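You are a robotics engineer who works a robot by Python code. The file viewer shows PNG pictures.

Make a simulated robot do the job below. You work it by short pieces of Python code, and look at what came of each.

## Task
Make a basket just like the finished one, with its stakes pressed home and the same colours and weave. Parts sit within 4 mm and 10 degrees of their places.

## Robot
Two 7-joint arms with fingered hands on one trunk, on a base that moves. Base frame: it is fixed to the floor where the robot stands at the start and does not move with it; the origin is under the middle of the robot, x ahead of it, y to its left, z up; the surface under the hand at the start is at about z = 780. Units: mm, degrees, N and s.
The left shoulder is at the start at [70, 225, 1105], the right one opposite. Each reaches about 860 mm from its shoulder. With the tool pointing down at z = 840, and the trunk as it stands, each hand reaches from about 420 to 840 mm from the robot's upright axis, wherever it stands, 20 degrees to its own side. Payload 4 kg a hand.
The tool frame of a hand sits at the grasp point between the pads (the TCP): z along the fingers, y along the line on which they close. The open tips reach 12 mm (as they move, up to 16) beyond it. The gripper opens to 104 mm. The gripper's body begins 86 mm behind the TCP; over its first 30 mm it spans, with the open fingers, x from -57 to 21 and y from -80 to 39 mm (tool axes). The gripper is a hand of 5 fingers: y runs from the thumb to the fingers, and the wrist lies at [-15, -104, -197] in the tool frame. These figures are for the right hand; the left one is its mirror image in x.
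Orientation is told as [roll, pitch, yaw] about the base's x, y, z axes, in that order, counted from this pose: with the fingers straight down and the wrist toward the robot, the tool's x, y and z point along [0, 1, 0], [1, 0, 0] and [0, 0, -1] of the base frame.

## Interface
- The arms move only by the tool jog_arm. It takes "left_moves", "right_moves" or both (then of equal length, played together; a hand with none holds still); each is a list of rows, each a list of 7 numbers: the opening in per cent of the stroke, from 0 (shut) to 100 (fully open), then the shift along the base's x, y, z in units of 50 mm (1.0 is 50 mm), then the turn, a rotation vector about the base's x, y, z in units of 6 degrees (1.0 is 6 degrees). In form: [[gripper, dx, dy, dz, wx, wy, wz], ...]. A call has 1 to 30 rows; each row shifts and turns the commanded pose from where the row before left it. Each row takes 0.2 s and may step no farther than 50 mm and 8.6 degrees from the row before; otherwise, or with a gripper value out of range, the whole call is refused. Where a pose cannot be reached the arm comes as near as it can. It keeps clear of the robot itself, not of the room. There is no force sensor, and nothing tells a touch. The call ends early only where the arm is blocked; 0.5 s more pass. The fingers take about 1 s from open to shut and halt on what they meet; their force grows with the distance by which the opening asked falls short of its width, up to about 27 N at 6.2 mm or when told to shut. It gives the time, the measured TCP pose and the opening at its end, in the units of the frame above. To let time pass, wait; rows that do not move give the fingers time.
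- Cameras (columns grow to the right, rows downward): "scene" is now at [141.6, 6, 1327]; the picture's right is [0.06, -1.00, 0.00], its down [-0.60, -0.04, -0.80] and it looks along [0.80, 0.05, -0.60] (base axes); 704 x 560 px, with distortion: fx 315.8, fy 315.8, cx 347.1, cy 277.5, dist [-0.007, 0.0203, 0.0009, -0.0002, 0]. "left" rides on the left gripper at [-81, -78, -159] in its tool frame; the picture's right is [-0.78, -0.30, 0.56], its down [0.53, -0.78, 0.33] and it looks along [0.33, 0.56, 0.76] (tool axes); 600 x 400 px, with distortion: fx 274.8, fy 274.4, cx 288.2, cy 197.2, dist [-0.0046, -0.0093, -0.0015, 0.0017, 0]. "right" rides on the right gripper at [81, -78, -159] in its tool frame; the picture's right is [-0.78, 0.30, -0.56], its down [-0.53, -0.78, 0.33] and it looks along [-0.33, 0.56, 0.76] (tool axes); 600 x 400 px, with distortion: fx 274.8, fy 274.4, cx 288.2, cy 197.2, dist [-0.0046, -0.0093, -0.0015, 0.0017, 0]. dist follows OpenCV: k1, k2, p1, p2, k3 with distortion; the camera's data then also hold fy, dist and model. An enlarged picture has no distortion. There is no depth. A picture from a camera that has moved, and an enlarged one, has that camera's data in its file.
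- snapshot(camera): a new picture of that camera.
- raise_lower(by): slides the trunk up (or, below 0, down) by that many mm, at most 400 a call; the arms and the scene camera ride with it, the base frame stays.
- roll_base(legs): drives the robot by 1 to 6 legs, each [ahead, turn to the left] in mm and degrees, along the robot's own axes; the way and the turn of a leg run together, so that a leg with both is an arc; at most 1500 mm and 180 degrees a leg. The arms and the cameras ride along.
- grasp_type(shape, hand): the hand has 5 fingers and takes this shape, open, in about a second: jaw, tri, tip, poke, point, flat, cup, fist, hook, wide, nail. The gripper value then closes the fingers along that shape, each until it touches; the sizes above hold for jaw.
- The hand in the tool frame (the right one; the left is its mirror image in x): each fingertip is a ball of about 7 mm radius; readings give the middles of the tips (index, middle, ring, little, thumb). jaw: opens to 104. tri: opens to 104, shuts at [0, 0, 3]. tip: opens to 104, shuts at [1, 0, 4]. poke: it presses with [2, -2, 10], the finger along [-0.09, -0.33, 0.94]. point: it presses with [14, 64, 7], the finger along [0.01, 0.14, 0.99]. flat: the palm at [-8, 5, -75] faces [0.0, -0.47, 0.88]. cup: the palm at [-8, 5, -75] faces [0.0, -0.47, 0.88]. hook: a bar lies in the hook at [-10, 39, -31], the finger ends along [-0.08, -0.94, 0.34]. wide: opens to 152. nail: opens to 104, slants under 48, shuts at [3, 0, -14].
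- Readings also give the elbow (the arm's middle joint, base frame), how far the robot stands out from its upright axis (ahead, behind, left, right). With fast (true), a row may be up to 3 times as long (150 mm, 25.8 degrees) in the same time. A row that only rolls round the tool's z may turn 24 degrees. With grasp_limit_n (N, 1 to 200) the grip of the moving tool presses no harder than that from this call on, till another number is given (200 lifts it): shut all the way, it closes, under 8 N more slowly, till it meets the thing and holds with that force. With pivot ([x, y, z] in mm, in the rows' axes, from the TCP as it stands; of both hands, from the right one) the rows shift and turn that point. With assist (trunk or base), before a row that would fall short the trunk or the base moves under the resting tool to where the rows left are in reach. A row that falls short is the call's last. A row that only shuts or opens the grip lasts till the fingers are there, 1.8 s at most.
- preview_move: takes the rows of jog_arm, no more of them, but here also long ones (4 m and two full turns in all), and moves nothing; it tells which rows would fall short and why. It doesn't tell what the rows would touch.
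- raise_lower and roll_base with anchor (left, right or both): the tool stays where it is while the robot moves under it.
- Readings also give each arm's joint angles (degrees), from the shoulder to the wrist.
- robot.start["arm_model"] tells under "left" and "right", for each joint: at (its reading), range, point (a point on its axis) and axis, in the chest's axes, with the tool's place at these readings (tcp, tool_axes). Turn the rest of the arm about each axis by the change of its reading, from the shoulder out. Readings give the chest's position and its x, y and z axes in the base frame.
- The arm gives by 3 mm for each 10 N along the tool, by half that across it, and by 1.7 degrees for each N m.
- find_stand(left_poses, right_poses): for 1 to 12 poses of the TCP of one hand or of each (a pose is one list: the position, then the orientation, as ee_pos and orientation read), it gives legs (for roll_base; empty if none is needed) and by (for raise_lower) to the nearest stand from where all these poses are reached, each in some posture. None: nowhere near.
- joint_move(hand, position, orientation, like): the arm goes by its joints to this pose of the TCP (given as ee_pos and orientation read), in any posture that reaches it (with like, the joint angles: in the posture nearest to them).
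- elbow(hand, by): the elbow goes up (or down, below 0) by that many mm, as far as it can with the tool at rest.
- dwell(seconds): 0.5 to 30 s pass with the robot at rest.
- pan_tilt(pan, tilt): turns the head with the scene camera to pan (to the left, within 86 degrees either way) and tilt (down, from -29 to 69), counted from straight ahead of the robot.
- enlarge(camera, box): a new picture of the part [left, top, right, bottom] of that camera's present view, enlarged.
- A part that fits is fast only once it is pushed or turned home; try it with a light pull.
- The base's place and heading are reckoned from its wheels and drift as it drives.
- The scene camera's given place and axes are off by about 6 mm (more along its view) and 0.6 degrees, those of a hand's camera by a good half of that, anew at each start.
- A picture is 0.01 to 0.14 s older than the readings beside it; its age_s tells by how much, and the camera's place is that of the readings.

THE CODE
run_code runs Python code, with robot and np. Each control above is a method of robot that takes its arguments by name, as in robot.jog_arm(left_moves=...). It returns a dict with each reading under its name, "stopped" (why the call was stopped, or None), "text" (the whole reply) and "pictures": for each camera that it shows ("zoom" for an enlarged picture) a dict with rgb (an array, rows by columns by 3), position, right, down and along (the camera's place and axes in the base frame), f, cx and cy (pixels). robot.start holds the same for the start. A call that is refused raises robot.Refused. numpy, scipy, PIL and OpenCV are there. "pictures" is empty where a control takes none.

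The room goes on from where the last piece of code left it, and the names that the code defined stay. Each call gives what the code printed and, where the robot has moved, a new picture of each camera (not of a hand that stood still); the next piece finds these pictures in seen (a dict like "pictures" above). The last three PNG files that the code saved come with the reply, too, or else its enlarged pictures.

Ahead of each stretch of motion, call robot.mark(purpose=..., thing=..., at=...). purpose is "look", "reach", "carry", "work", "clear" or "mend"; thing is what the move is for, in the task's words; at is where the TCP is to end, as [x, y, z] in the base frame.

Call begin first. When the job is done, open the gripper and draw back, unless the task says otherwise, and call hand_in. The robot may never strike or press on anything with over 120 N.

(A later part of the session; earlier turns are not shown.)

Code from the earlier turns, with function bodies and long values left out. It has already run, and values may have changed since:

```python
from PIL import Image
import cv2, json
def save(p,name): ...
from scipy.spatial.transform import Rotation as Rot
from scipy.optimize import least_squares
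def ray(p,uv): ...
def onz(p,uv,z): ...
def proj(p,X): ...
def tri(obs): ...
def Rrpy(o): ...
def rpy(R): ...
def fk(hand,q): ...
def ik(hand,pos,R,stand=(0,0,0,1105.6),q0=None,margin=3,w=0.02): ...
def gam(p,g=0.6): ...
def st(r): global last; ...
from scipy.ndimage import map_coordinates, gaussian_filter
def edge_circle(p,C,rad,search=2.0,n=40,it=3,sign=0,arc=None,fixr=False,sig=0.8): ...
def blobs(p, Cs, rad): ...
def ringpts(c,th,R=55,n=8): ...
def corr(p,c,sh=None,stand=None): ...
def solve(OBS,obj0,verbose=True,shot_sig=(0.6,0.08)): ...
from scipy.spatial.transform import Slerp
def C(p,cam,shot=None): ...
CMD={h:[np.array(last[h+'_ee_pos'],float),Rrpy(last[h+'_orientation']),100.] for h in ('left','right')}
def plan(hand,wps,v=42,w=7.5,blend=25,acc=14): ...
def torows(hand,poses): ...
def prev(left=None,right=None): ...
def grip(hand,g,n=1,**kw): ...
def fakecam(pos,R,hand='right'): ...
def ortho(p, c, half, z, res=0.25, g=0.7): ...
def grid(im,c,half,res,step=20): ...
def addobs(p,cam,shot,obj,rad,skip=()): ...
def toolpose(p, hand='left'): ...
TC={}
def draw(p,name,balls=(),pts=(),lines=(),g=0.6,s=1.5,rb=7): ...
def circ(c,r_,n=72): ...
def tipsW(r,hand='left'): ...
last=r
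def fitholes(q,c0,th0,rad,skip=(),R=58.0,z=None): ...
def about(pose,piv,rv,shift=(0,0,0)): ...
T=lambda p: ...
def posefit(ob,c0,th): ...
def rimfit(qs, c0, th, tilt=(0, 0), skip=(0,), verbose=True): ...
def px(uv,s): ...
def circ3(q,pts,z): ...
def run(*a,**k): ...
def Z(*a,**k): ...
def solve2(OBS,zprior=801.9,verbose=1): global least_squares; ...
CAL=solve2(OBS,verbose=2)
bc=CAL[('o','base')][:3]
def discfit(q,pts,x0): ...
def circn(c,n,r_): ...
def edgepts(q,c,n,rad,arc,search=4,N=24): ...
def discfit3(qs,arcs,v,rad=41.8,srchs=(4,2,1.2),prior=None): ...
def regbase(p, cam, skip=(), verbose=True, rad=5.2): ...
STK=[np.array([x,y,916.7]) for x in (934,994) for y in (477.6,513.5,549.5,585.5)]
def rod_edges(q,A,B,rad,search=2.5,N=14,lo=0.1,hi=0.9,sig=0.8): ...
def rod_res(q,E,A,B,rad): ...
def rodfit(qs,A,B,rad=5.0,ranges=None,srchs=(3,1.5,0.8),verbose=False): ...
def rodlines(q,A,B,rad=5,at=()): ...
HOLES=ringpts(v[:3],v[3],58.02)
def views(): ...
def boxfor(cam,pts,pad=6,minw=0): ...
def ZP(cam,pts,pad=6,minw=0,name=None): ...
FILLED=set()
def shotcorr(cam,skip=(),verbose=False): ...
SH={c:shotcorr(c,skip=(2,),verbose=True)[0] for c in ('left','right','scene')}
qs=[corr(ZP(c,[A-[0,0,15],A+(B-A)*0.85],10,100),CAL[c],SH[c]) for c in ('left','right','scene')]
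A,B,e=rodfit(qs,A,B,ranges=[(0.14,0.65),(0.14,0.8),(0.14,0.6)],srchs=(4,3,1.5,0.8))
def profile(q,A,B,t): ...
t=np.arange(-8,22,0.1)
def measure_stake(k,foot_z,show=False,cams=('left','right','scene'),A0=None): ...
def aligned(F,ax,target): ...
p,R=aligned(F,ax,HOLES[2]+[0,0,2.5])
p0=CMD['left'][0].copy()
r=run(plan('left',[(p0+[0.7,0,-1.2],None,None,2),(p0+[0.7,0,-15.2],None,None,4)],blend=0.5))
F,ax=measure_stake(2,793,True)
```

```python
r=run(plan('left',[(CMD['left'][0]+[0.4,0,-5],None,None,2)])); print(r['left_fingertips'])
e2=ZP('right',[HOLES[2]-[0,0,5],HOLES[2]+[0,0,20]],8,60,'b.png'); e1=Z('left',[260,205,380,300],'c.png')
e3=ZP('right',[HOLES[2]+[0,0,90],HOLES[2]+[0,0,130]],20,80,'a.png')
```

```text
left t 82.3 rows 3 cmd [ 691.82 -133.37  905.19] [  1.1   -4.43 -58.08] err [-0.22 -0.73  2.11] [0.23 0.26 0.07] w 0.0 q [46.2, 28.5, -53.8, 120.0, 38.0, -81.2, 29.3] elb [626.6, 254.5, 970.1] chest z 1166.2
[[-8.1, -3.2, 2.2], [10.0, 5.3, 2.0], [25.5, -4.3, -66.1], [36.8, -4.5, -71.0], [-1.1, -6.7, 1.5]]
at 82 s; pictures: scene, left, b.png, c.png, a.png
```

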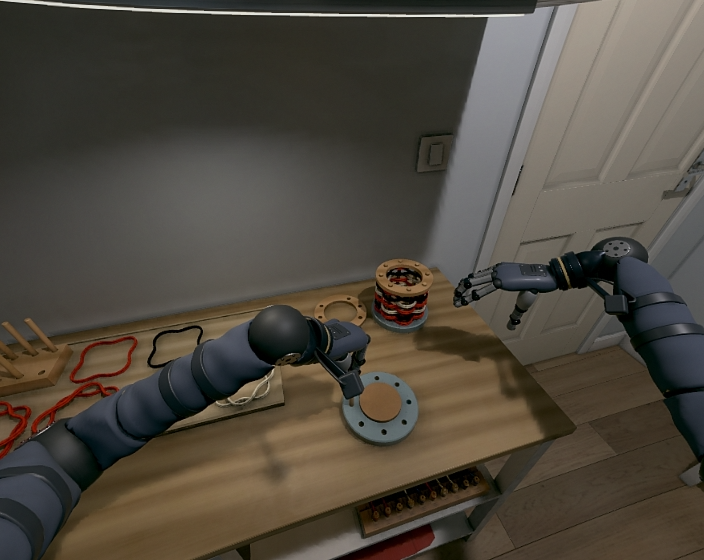

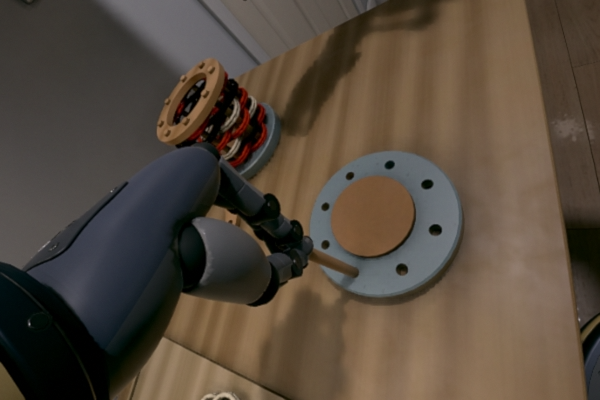

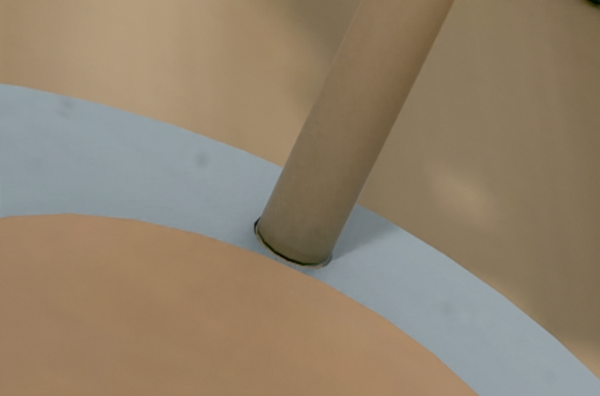

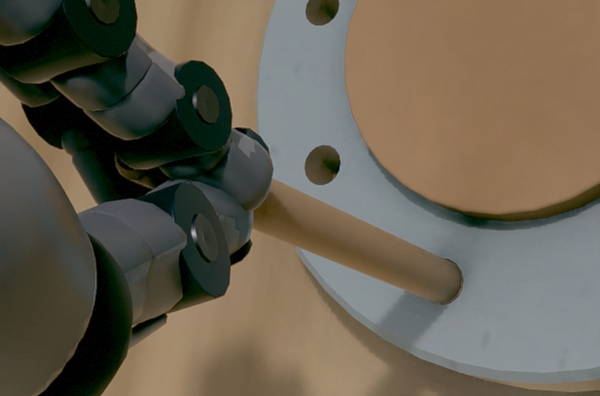

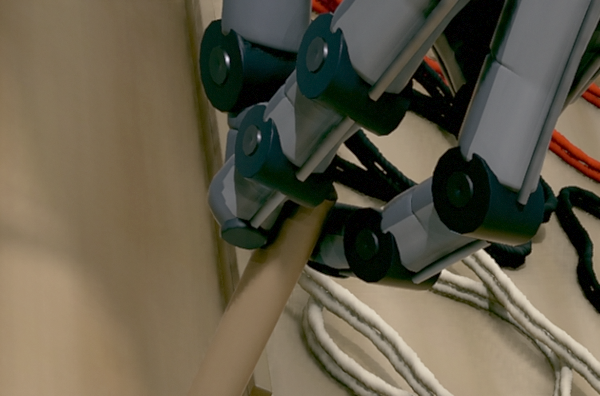

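```python
box2=boxfor('right',[HOLES[2]-[0,0,5],HOLES[2]+[0,0,20]],8,60); eb0=Z('right',[45,90,205,200])
r=run(plan('left',[(CMD['left'][0]+[0,0,7.5],None,None,3)])); print(r['left_fingertips'])
e2=Z('right',box2,'b.png'); e1=Z('left',[260,205,380,300],'c.png'); eb1=Z('right',[45,90,205,200])
Image.fromarray(np.hstack([gam(eb0),gam(eb1)])).save('a.png')
def holepx(p):
    o,b=blobs(C(p,'right'),HOLES,5.2); return {k:uv for k,uv,_,_ in o}
h0,h1=holepx(eb0),holepx(eb1); print({k:(h1[k]-h0[k]).round(1).tolist() for k in h0 if k in h1})
```

```text
left t 83.4 rows 3 cmd [ 691.82 -133.37  912.69] [  1.1   -4.43 -58.08] err [ 0.58  0.97 -0.59] [0.31 0.32 0.17] w 0.0 q [46.7, 28.5, -53.5, 120.3, 38.8, -81.9, 29.4] elb [629.7, 255.0, 971.1] chest z 1166.0
[[-10.0, -1.7, 2.5], [8.7, 3.3, 2.0], [25.5, -4.3, -66.1], [36.8, -4.5, -71.0], [0.1, -3.2, 0.5]]
{0: [3.3, 1.3], 1: [6.1, -0.1], 3: [6.7, -3.3], 4: [4.0, -3.0], 5: [0.3, -1.5], 6: [-1.7, 0.9], 7: [0.2, 2.0]}
at 83 s; pictures: scene, left, b.png, c.png, a.png
```

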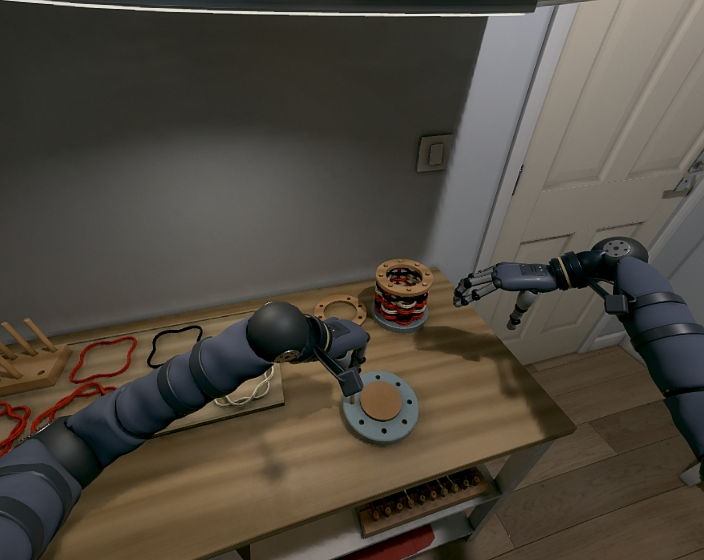

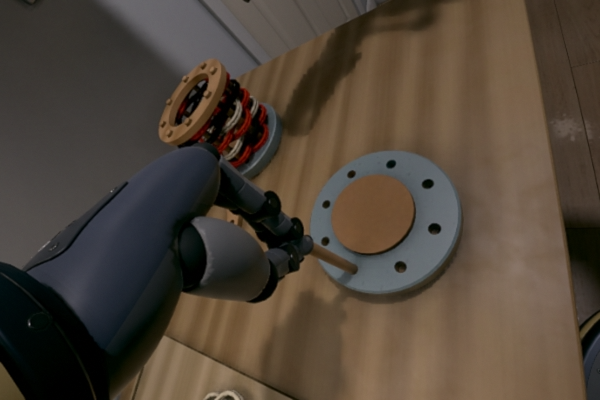

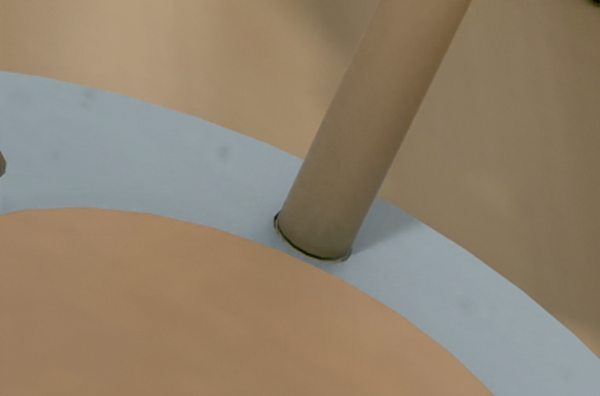

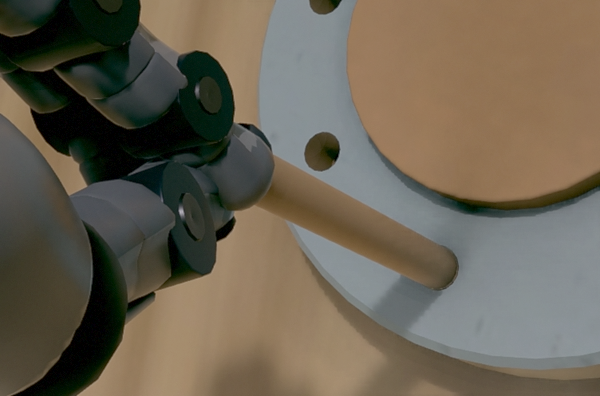

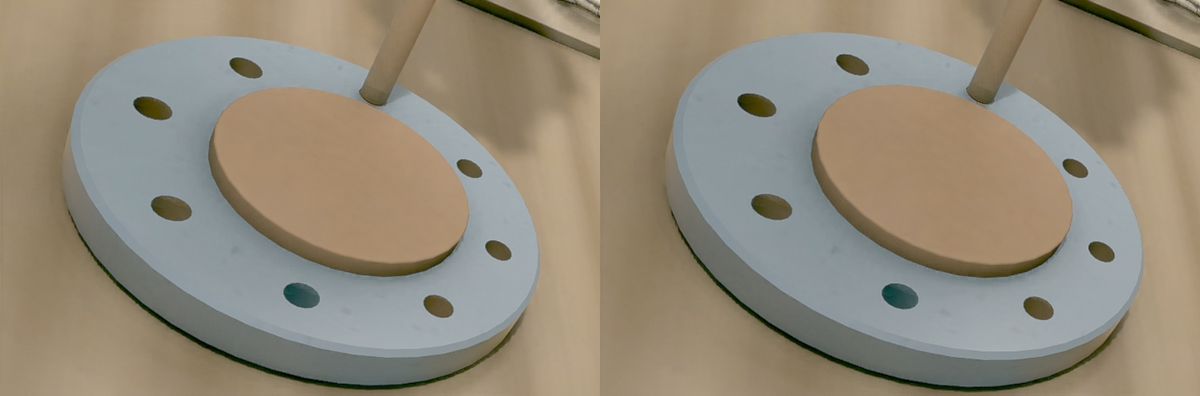

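```python
r=run(plan('left',[(CMD['left'][0]+[0,-0.5,-3.5],None,None,3)]),quiet=True)
robot.mark(purpose='clear',thing='stake 1',at=[692,-134,945])
r=grip('left',30); print(r['left_fingertips'])
r=run(plan('left',[(CMD['left'][0]+[0,0,30],None,None,14)]))
FILLED.add(2)
e1=Z('left',[270,170,470,330],'a.png'); e2=Z('right',[45,0,265,200],'b.png',0.6,1.5); e3=Z('scene',[320,350,440,456],'c.png')
```

```text
left t 85.7 rows 1 cmd [ 691.82 -133.87  909.19] [  1.1   -4.43 -58.08] err [ 1.38 -0.03  1.31] [0.17 0.35 0.27] w 36.6 q [46.4, 28.5, -53.6, 120.2, 38.2, -81.6, 29.4] elb [628.3, 253.4, 972.6] chest z 1166.1
[[-8.8, 25.0, 4.3], [8.6, 28.1, 3.7], [24.1, -6.9, -56.5], [36.5, -8.1, -62.5], [0.3, -24.3, 3.3]]
left t 86.8 rows 3 cmd [ 691.82 -133.87  939.19] [  1.1   -4.43 -58.08] err [-1.32 -0.13  0.51] [0.17 0.35 0.07] w 32.0 q [49.6, 27.6, -51.8, 121.4, 41.5, -85.5, 30.1] elb [637.1, 243.4, 976.4] chest z 1166.1
at 87 s; pictures: scene, left, a.png, b.png, c.png
```

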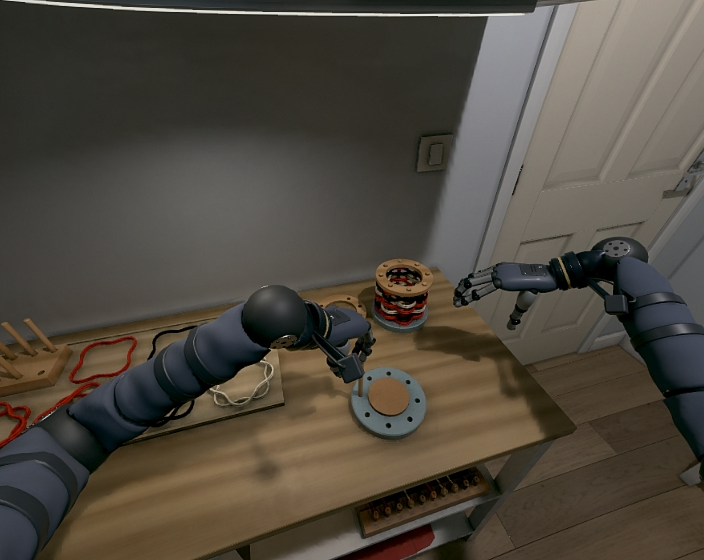

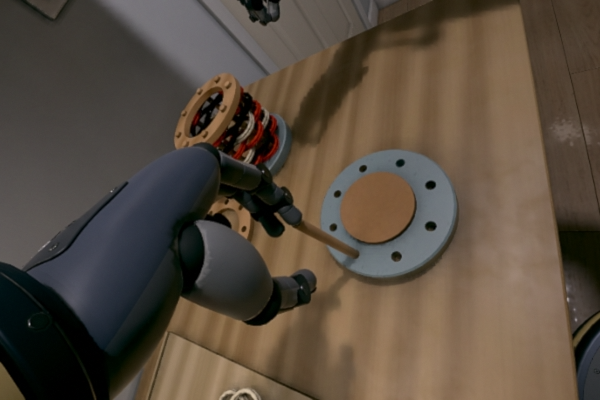

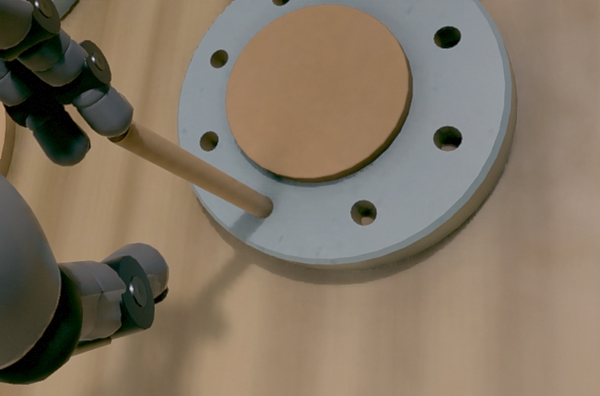

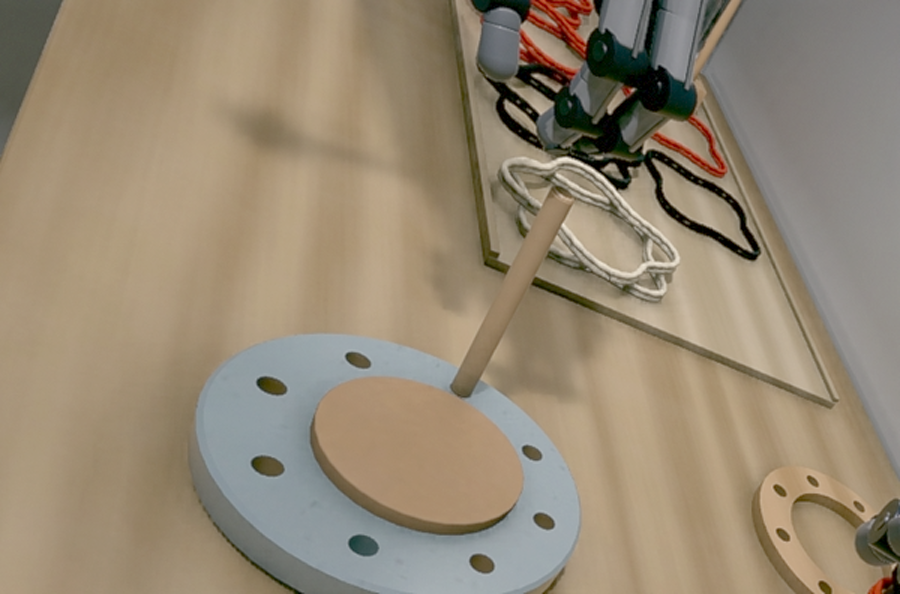

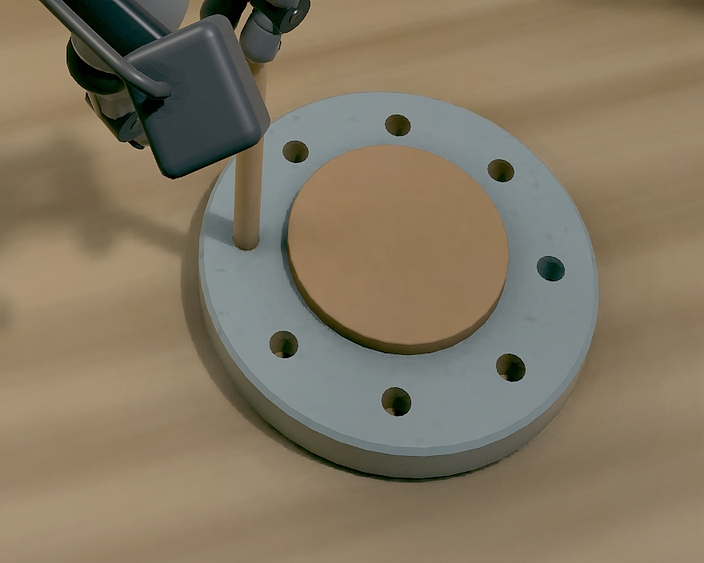

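```python
BASE0=np.r_[bc[:2],CAL[('o','base')][3]]; BASE=BASE0.copy()
SCN=np.mean([CAL[('scene',k)] for k in (2,3,4)],0)
def find_base(guess=None,verbose=True):
    global BASE,bc,HOLES
    g=BASE if guess is None else np.array(guess,float); c0=np.r_[g[:2],801.92]
    p=ZP('scene',circ(c0,85,16),2); q=corr(p,CAL['scene'],SCN)
    v,n,e=fitholes(q,c0,g[2],5.2,tuple(FILLED),58.02); BASE=v; bc=np.r_[v[:2],801.92]; HOLES=ringpts(bc,v[2],58.02)
    d=edge_circle(q,bc+[0,0,8],41.8,2.5,fixr=True,arc=(-100,80))
    if verbose: print('base',v,'holes',n,e,'moved',v-BASE0,'disc',d[0]-bc,round(d[2],2))
    return q
print(onz(corr(e3,CAL['scene'],SCN),(398,260),801.92))
q=find_base([688,-209,-14.5])
SH={c:shotcorr(c,verbose=True)[0] for c in ('left','right','scene')}
T_=HOLES[2]+[0,0,115]
qs=[corr(ZP(c,[T_],22,50),CAL[c],SH[c]) for c in ('right','left')]
draw(qs[0],'a.png',lines=[circ(T_,4.2),circ(T_-[0,0,1],5)]+rodlines(qs[0],HOLES[2],T_),s=1.5)
mc=CAL[('o','model')]; MT=ringpts(mc[:3],mc[3],58.0)
qq=corr(ZP('scene',MT[3:6],6,50),CAL['scene'],SCN); _=draw(qq,'b.png',lines=[circ(t,4.2) for t in MT]+[circ(t-[0,0,1],5) for t in MT],s=1.3)
```

```text
[ 684.79 -213.02  801.92]
base [ 687.04 -214.98  -20.11] holes 1 0.0 moved [  6.34 -22.48  -6.96] disc [1.57 1.49 8.  ] 0.06
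left holes [0, 1, 3, 4, 5, 6, 7] corr [-2.83 -4.12  0.02 -0.06  0.03  1.45] max px 0.19
right holes [0, 1, 3, 4, 5, 6, 7] corr [ 7.32 -2.53  0.09 -0.03  0.02  1.45] max px 0.25
scene holes [0, 1, 3, 4, 5, 6, 7] corr [-3.79 -8.22  0.13 -0.13  0.1   1.46] max px 0.26
at 87 s; pictures: a.png, b.png
```

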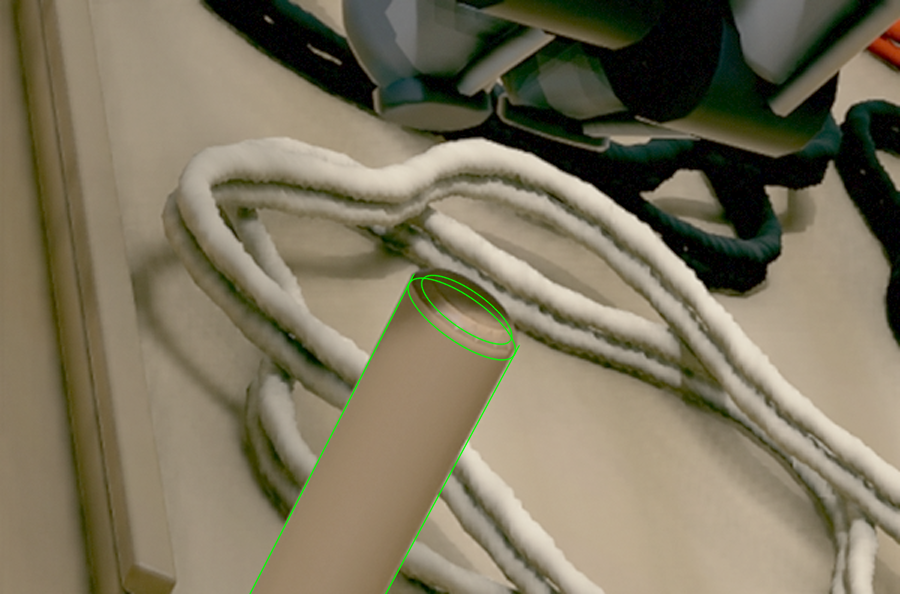

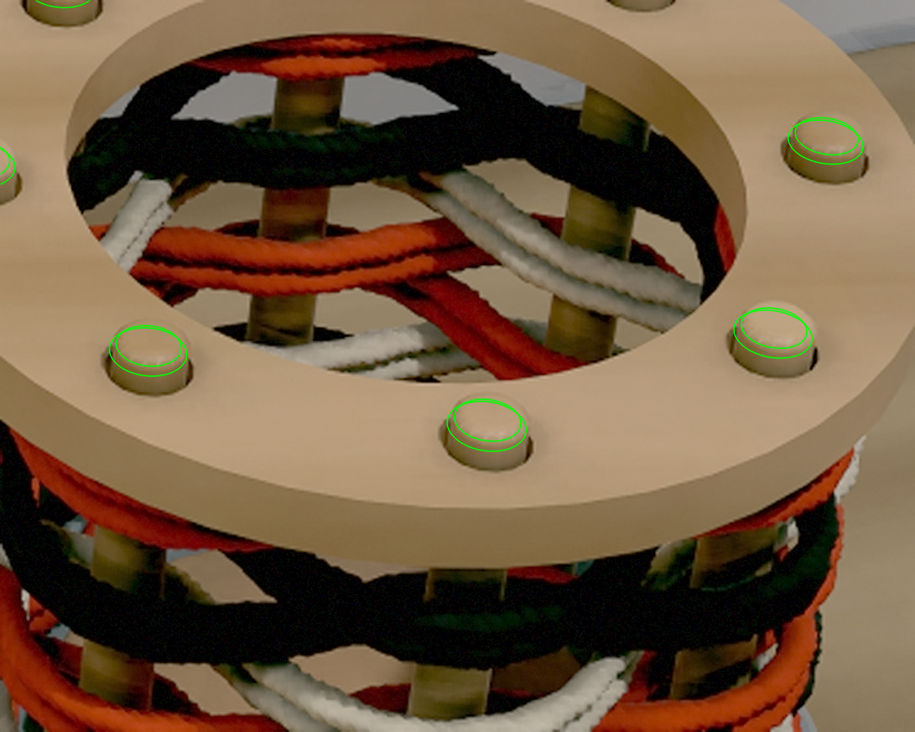

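```python
def coarse_holes(q,g,ks,rng=14,trng=9):
    im=gaussian_filter(q['rgb'].astype(float).sum(2),1.5); a=np.linspace(0,2*np.pi,8,endpoint=False); u=np.stack([np.cos(a),np.sin(a),0*a],1); best=(-1e9,)
    D=np.array([(x,y,0) for x in np.arange(-rng,rng+.1,1.) for y in np.arange(-rng,rng+.1,1.)])
    for dt in np.arange(-trng,trng+.1,1.):
        Cs=ringpts([g[0],g[1],801.92],g[2]+dt,58.02)[ks]; sc=0
        for rr,sg in ((3.4,-1),(7.2,1)):
            uv=proj(q,(D[:,None,None]+Cs[None,:,None]+u*rr).reshape(-1,3)); sc=sc+sg*map_coordinates(im,uv.T[::-1],order=1,mode='nearest').reshape(len(D),-1).sum(1)
        j=sc.argmax()
        if sc[j]>best[0]: best=(sc[j],np.array([g[0]+D[j,0],g[1]+D[j,1],g[2]+dt]))
    return best[1]
def find_base(guess=None,verbose=True):
    global BASE,bc,HOLES
    g=BASE if guess is None else np.array(guess,float); c0=np.r_[g[:2],801.92]
    p=ZP('scene',circ(c0,85,16),2); q=corr(p,CAL['scene'],SCN); g=coarse_holes(q,g,[k for k in range(8) if k not in FILLED])
    v,n,e=fitholes(q,np.r_[g[:2],801.92],g[2],5.2,tuple(FILLED),58.02); BASE=v; bc=np.r_[v[:2],801.92]; HOLES=ringpts(bc,v[2],58.02)
    d=edge_circle(q,bc+[0,0,8],41.8,2.5,fixr=True,arc=(-100,80))
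    if verbose: print('base',v,'holes',n,e,'moved',v-BASE0,'disc',d[0]-bc,round(d[2],2))
    return q
q=find_base([686,-213,-20]); _=draw(q,'a.png',lines=[circ(h,5.2) for h in HOLES]+[circ(bc+[0,0,8],41.8)],s=1.2)
```

```text
base [ 687.54 -213.56  -21.63] holes 7 0.06 moved [  6.83 -21.06  -8.48] disc [1.09 0.06 8.  ] 0.07
at 87 s; pictures: a.png
```

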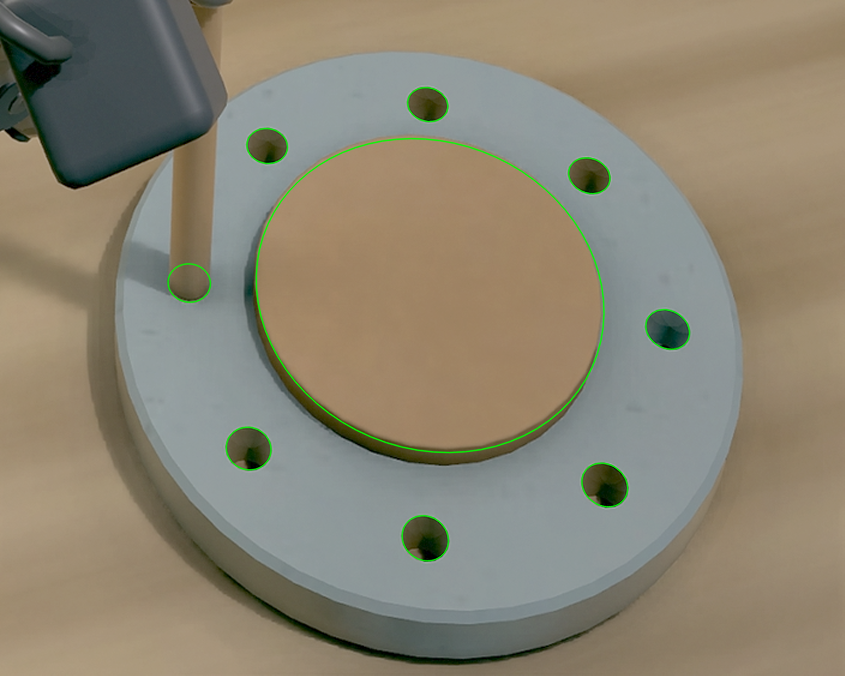

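```python
TC['left']=np.array([-81,-77.7,-158.7])
PICK=[(-4,15),(-4,15),(-4,20),(-4,20),(-4,20),(-4,20),(-4,25),(-6,28)]
def reach_stake(i):
    R=Rrpy([0,*PICK[i]]); G=np.r_[STK[i][:2]+[-1.2,0.2],911.8]-2.0*np.r_[R[:2,1],0]; p=CMD['left'][0]
    robot.mark(purpose='reach',thing='stake %d'%(i+1),at=G.tolist())
    up=[] if p[2]>935 else [(np.r_[p[:2],945],None,None,20)]
    r=run(plan('left',up+[(np.r_[p[:2]+[12,35],962],None,30,48),(G+[-6,-20,50],R,30,48),(G+[0,0,26],None,None,20),(G,None,None,11)],blend=22),grasp_limit_n=200)
    return r
def stake_in_fingers(i,name='a.png'):
    p=Z('left',[250,200,350,290]); q=C(p,'left'); tp,tR=toolpose(p); A=np.r_[STK[i][:2],818.]; B=STK[i]
    draw(q,name,lines=[circ(tp+tR@[0,2.0,0]+[0,0,916.7-tp[2]],5)],s=1.3); return p
r=reach_stake(1); print(r['left_fingertips']); p=stake_in_fingers(1)
```

```text
left t 91.3 rows 21 cmd [930.87 513.18 911.8 ] [ 0. -4. 15.] err [ 0.83 -1.28  2.3 ] [-0.12  0.07  0.19] w 32.3 q [17.5, 84.2, -21.0, 71.7, 69.8, -46.8, 25.0] elb [502.9, 494.2, 1132.0] chest z 1164.0
[[-7.8, 23.2, 3.9], [8.7, 23.2, 3.7], [24.1, -6.9, -56.5], [36.5, -8.1, -62.5], [0.9, -23.1, 3.3]]
at 91 s; pictures: scene, left, a.png
```

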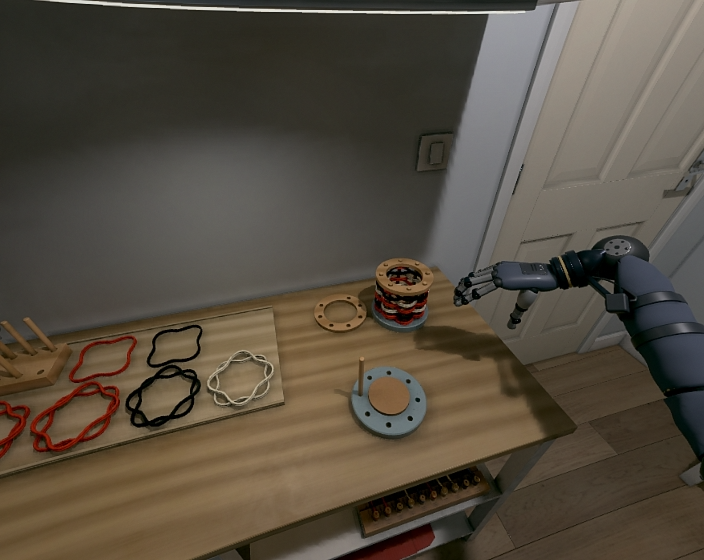

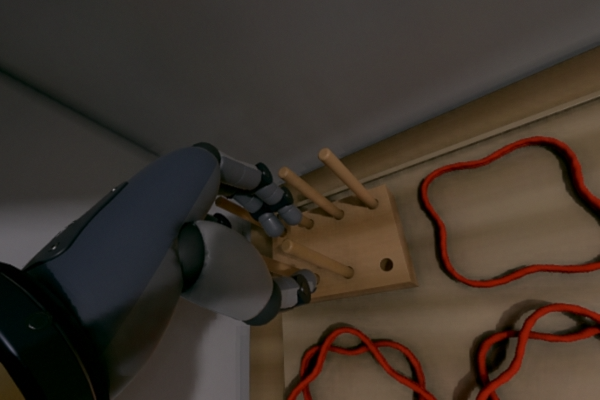

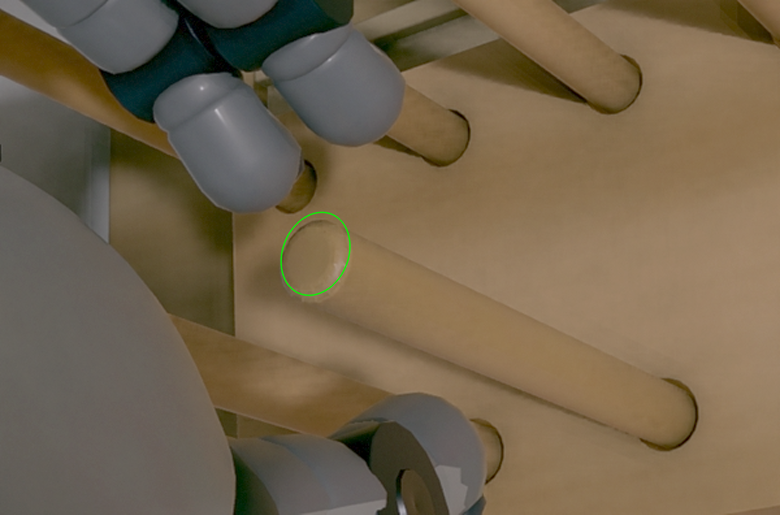

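```python
def carry_stake(i,k,force=7,hover=8,yaw=None,mode='direct'):
    dz=911.0-last['left_ee_pos'][2]; p=CMD['left'][0]+[0,0,dz if abs(dz)>1 else 0]; R=CMD['left'][1]
    r=run(([(p,R,CMD['left'][2])] if abs(dz)>1 else [])+[(p,R,0)],grasp_limit_n=force); print(r['left_fingertips'][:2],r['left_fingertips'][4])
    global DROP
    DROP=r['left_ee_pos'][2]-789.0
    yaw=BASE[2]-45 if yaw is None else yaw
    Ri=Rrpy([0,PICK[i][0],yaw]); G=HOLES[k]+[0,0,DROP+hover]-2*np.r_[Ri[:2,1],0]
    robot.mark(purpose='carry',thing='stake %d'%(i+1),at=(G-[0,0,hover+13]).tolist())
    w=[(p+[0,0,38],None,None,16),(p+[-40,-45,56],None,None,40)]
    if mode=='direct': w+=[(G+[0,12,20],Ri,None,46)]
    elif mode=='round':
        u=(HOLES[k]-bc)/58; w+=[(G+u*48+[0,25,22],Ri,None,46),(G+[0,0,10],None,None,22)]
    else: w+=[(G+[25,110,140],Rrpy([0,PICK[i][0],yaw+12]),None,46),(G+[0,0,135],Ri,None,40),(G+[0,0,25],None,None,32)]
    r=run(plan('left',w+[(G,None,None,10)],blend=18 if mode!='over' else 22)); print(r['left_fingertips'][:2],r['left_fingertips'][4])
    return r['left_ee_pos'][2]-DROP
fz=carry_stake(1,1)
F,ax=measure_stake(1,fz,True); e1=Z('left',[260,205,380,300],'c.png')
```

```text
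left t 93.2 rows 2 cmd [930.87 513.18 908.7 ] [ 0. -4. 15.] err [0.33 0.42 0.5 ] [-0.03  0.1   0.2 ] w 1.2 q [17.0, 84.3, -21.2, 71.6, 70.1, -46.1, 25.1] elb [502.9, 494.2, 1132.0] chest z 1164.0
[[-9.1, 10.5, 5.3], [8.5, 6.9, 4.2]] [0.4, -10.4, 3.9]
left t 98.4 rows 24 cmd [ 740.   -188.71  930.12] [  0.    -4.   -66.63] err [ 2.8  -1.99  0.88] [ 0.04 -0.09  0.44] w 0.1 q [52.8, 19.3, -50.1, 102.0, 47.2, -78.0, 13.0] elb [646.2, 197.5, 985.8] chest z 1165.4
[[-9.8, 9.2, 3.6], [7.8, 5.4, 2.5]] [-0.1, -7.4, 2.2]
foot-hole [4.61 0.31 8.58] tilt [-1.62 -1.2 ] fit 0.104 lines [[12.3, 2.2], [12.7, 2.8], [12.7, 3.1]]
at 98 s; pictures: scene, left, a.png, c.png
```

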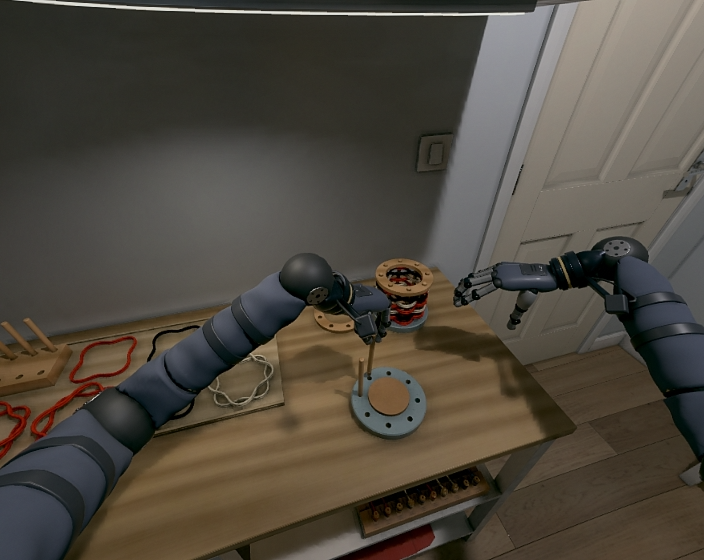

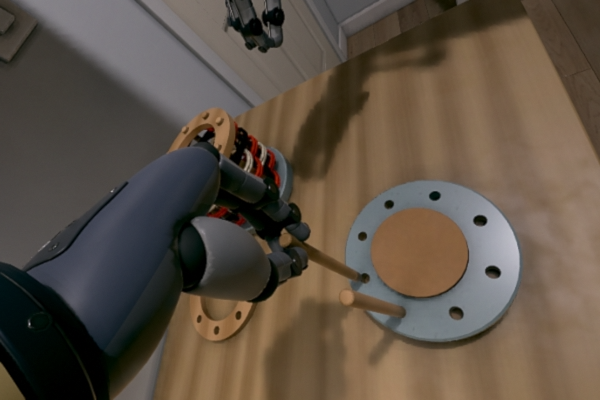

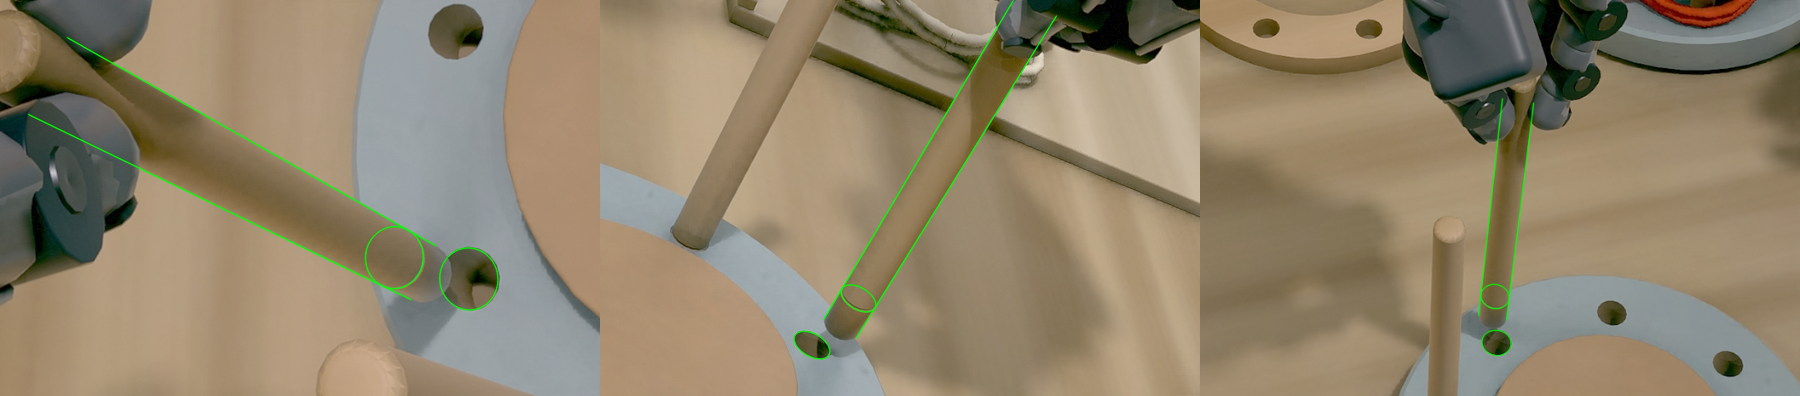

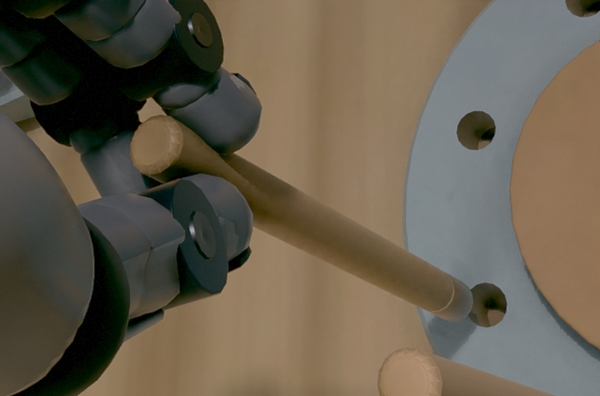

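```python
def settle(k,F,ax,h=2.2):
    p,R=aligned(F,ax,HOLES[k]+[0,0,h]); r=run(plan('left',[(p,R,None,5)]))
    return measure_stake(k,HOLES[k][2]+h,True)
F,ax=settle(1,F,ax); print(last['left_fingertips'])
```

```text
left t 99.3 rows 2 cmd [ 738.78 -186.52  923.79] [ -1.97  -4.46 -66.49] err [ 1.42 -0.28 -0.19] [ 0.43 -0.1   0.41] w 0.1 q [51.5, 20.1, -49.4, 102.1, 48.3, -76.9, 12.7] elb [641.6, 202.6, 982.2] chest z 1165.4
foot-hole [-0.76  1.59  1.7 ] tilt [ 0.03 -0.31] fit 0.101 lines [[12.0, 2.0], [12.5, 2.7], [12.6, 3.1]]
[[-9.8, 9.2, 3.6], [7.8, 5.4, 2.5], [24.9, -4.5, -65.0], [37.2, -5.4, -70.2], [-0.1, -7.4, 2.2]]
at 99 s; pictures: scene, left, a.png
```

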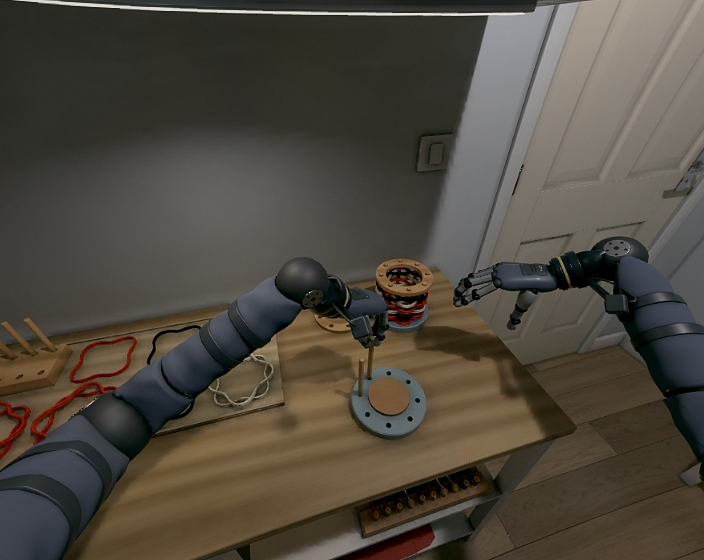

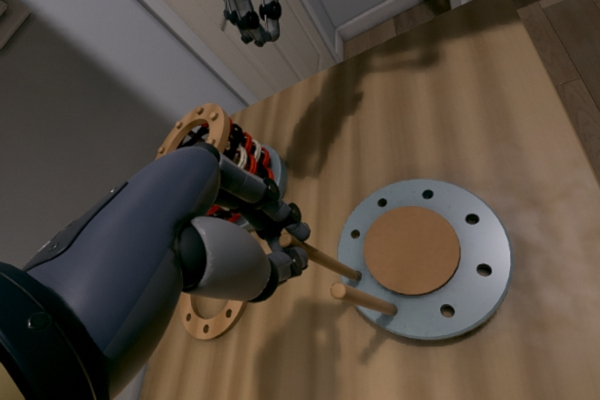

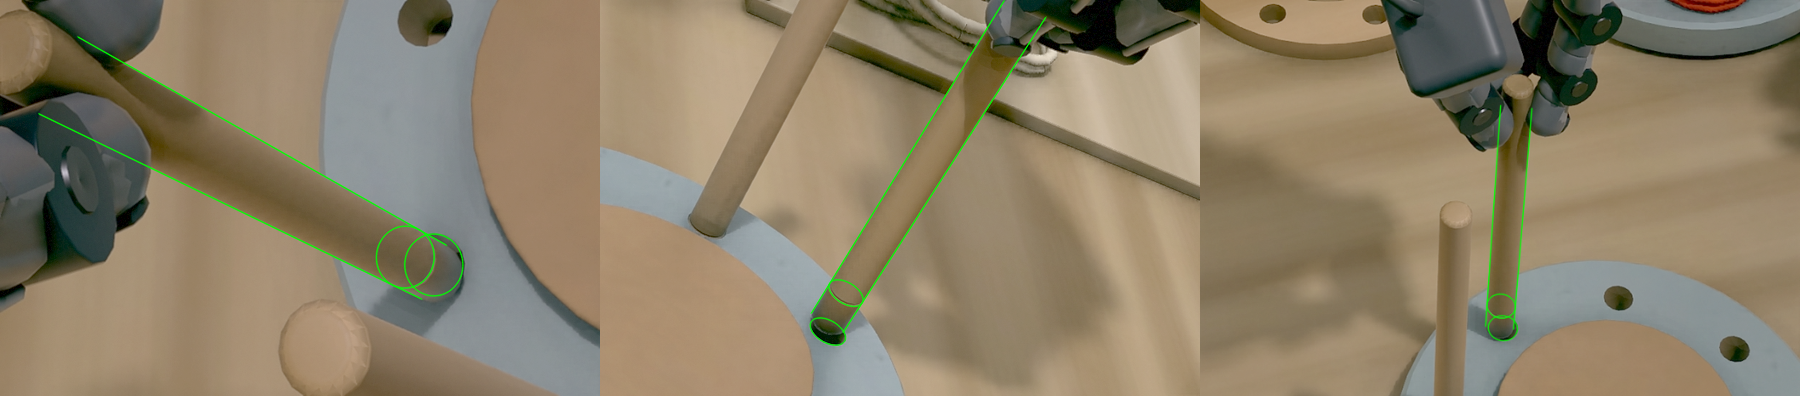

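```python
def foot_view(k,name=None):
    p=ZP('right',[HOLES[k]-[0,0,4],HOLES[k]+[0,0,14]],6,50); return p
def insert(i,k,F,ax,over=4.5):
    d=HOLES[k]-F; p0=CMD['left'][0].copy(); p1=p0+[d[0],d[1],min(0,d[2]+1.3)]; p2=p0+[d[0],d[1],d[2]-12]; p3=p2-[0,0,1+over]
    robot.mark(purpose='work',thing='stake %d'%(i+1),at=(p2-[0,0,1]).tolist())
    R=CMD['left'][1]; rows=[(p1,R,0)]+([(p1-[0,0,0.5],R,0)] if np.hypot(*d[:2])>0.8 else [])
    zs=[p1[2]-2.5,p1[2]-6.5,p2[2]+2.5,p2[2]-1,(p2[2]-1+p3[2])/2,p3[2]]
    r=run(rows+[(np.r_[p1[:2],z],R,0) for z in zs]); print(r['left_fingertips'][:2],r['left_fingertips'][4])
    return r
r=insert(1,1,F,ax)
f1=foot_view(1); e1=Z('left',[260,205,380,300]); Image.fromarray(np.hstack([gam(f1),gam(e1)])).save('b.png')
```

```text
left t 101.2 rows 8 cmd [ 739.54 -188.11  904.59] [ -1.97  -4.46 -66.49] err [ 0.86 -1.29  6.31] [-0.14 -0.03  0.28] w 1.1 q [50.1, 19.9, -49.9, 101.2, 47.4, -74.8, 12.0] elb [638.3, 202.9, 971.9] chest z 1166.2
[[-8.2, 7.2, 4.0], [9.2, 6.3, 1.3]] [-1.7, -3.9, 1.7]
at 101 s; pictures: scene, left, b.png
```

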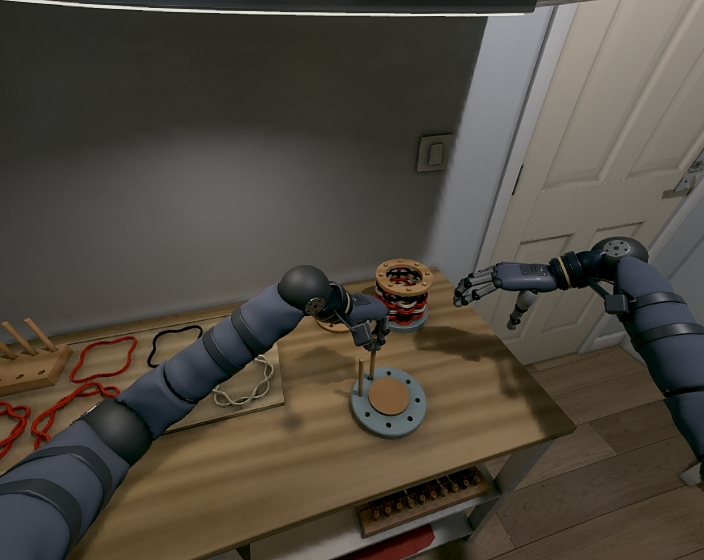

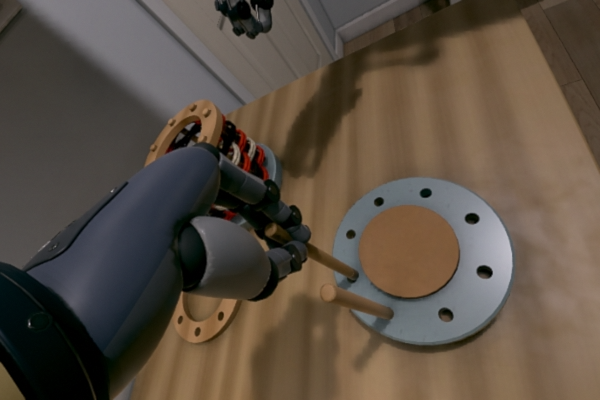

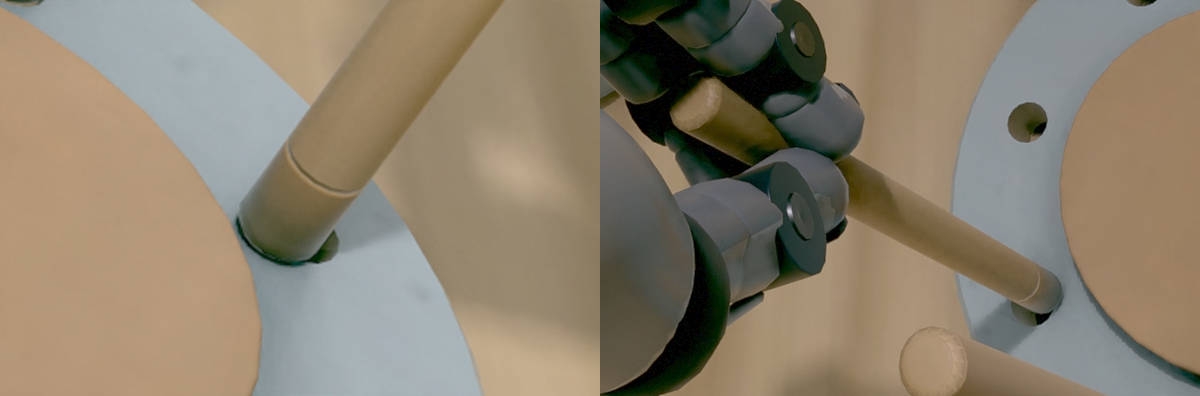

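```python
F,ax=measure_stake(1,801.9,False,A0=HOLES[1][:2]+[-1,-4])
robot.mark(purpose='mend',thing='stake 2',at=(CMD['left'][0]+[0,0,16]).tolist())
r=run(plan('left',[(CMD['left'][0]+[0,0,16],None,None,5)])); print(r['left_fingertips'])
q=find_base()
F,ax=measure_stake(1,809,True,A0=F[:2])
```

```text
foot-hole [-2.97 -2.29  0.88] tilt [ 2.59 -1.69] fit 0.096 lines [[13.2, 2.4], [13.9, 2.7], [14.0, 3.1]]
left t 102.4 rows 4 cmd [ 739.54 -188.11  920.59] [ -1.97  -4.46 -66.49] err [ 0.26 -0.19  1.81] [0.27 0.26 0.38] w 0.7 q [51.3, 19.8, -49.4, 101.7, 48.3, -76.6, 12.6] elb [645.2, 200.9, 979.2] chest z 1167.4
[[-8.2, 7.2, 4.0], [8.5, 5.9, 2.4], [24.2, -4.1, -63.9], [36.8, -6.1, -70.0], [-1.7, -3.9, 1.7]]
base [ 687.53 -213.53  -21.64] holes 7 0.05 moved [  6.83 -21.03  -8.49] disc [1.   0.06 8.  ] 0.08
foot-hole [-3.07 -2.82 10.68] tilt [ 2.54 -1.01] fit 0.098 lines [[16.3, 2.5], [16.6, 2.9], [16.7, 3.5]]
at 102 s; pictures: scene, left, a.png
```

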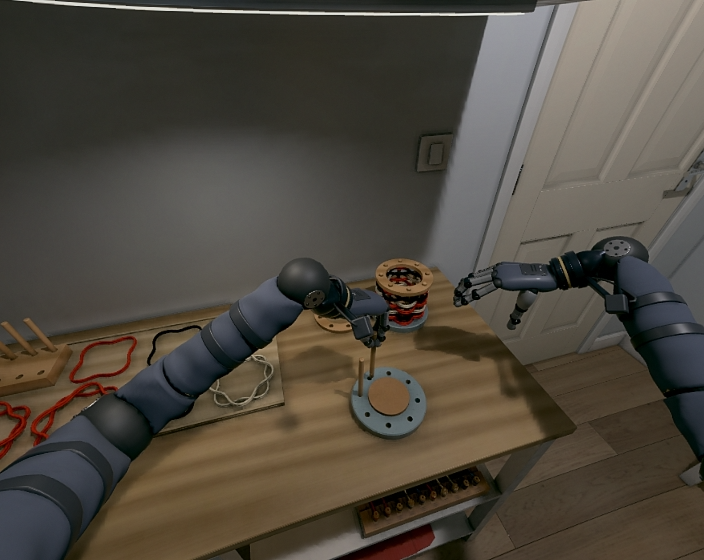

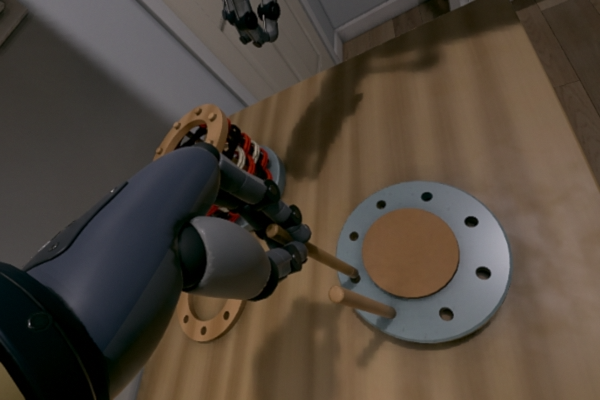

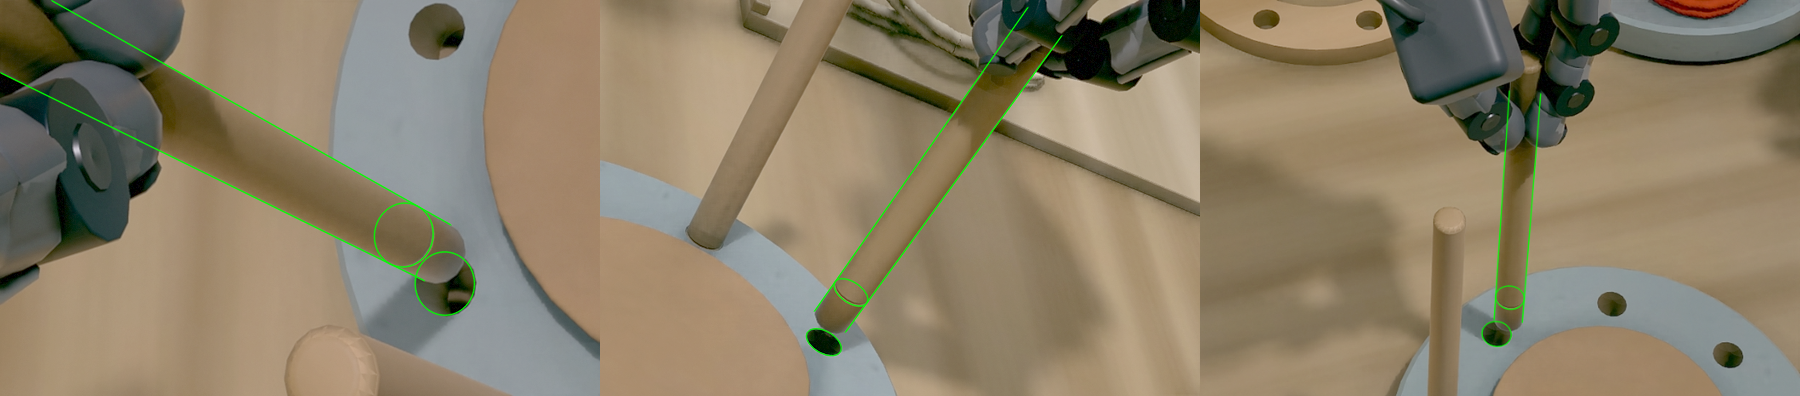

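```python
_ms=measure_stake
def measure_stake(k,fz,show=True,**kw):
    import io,contextlib
    with contextlib.redirect_stdout(io.StringIO()) as s: F,ax=_ms(k,fz+0.9,show,**kw)
    F=F-0.9*ax; print('foot-hole',F-HOLES[k],'tilt',np.degrees(ax[:2]),s.getvalue().split('fit')[1].strip()); return F,ax
F=F-0.9*ax
def settle(k,F,ax,h=2.5):
    p,R=aligned(F,ax,np.r_[HOLES[k][:2],F[2]-1]); p2=p-[0,0,F[2]-1-HOLES[k][2]-h]; m=(p+CMD['left'][0])/2; Rm=Slerp([0,1],Rot.from_matrix([CMD['left'][1],R]))(0.5).as_matrix()
    r=run([(m,Rm,0),(p,R,0),((p+p2)/2,R,0),(p2,R,0)])
    return measure_stake(k,HOLES[k][2]+h)
F,ax=settle(1,F,ax); print(last['left_fingertips'])
```

```text
left t 103.6 rows 4 cmd [ 737.82 -183.4   913.18] [ -0.03  -6.39 -66.67] err [ 0.68 -0.4   0.22] [-0.02  0.28 -0.06] w 0.7 q [49.1, 21.3, -49.9, 104.2, 45.7, -74.0, 12.1] elb [635.4, 212.8, 971.0] chest z 1167.4
foot-hole [ 0.39 -0.89  1.  ] tilt [-0.18  0.18] 0.12 lines [[11.3, 2.5], [11.5, 2.5], [11.8, 3.1]]
[[-8.2, 7.2, 4.0], [8.5, 5.9, 2.4], [24.2, -4.1, -63.9], [36.8, -6.1, -70.0], [-1.7, -3.9, 1.7]]
at 104 s; pictures: scene, left, a.png
```

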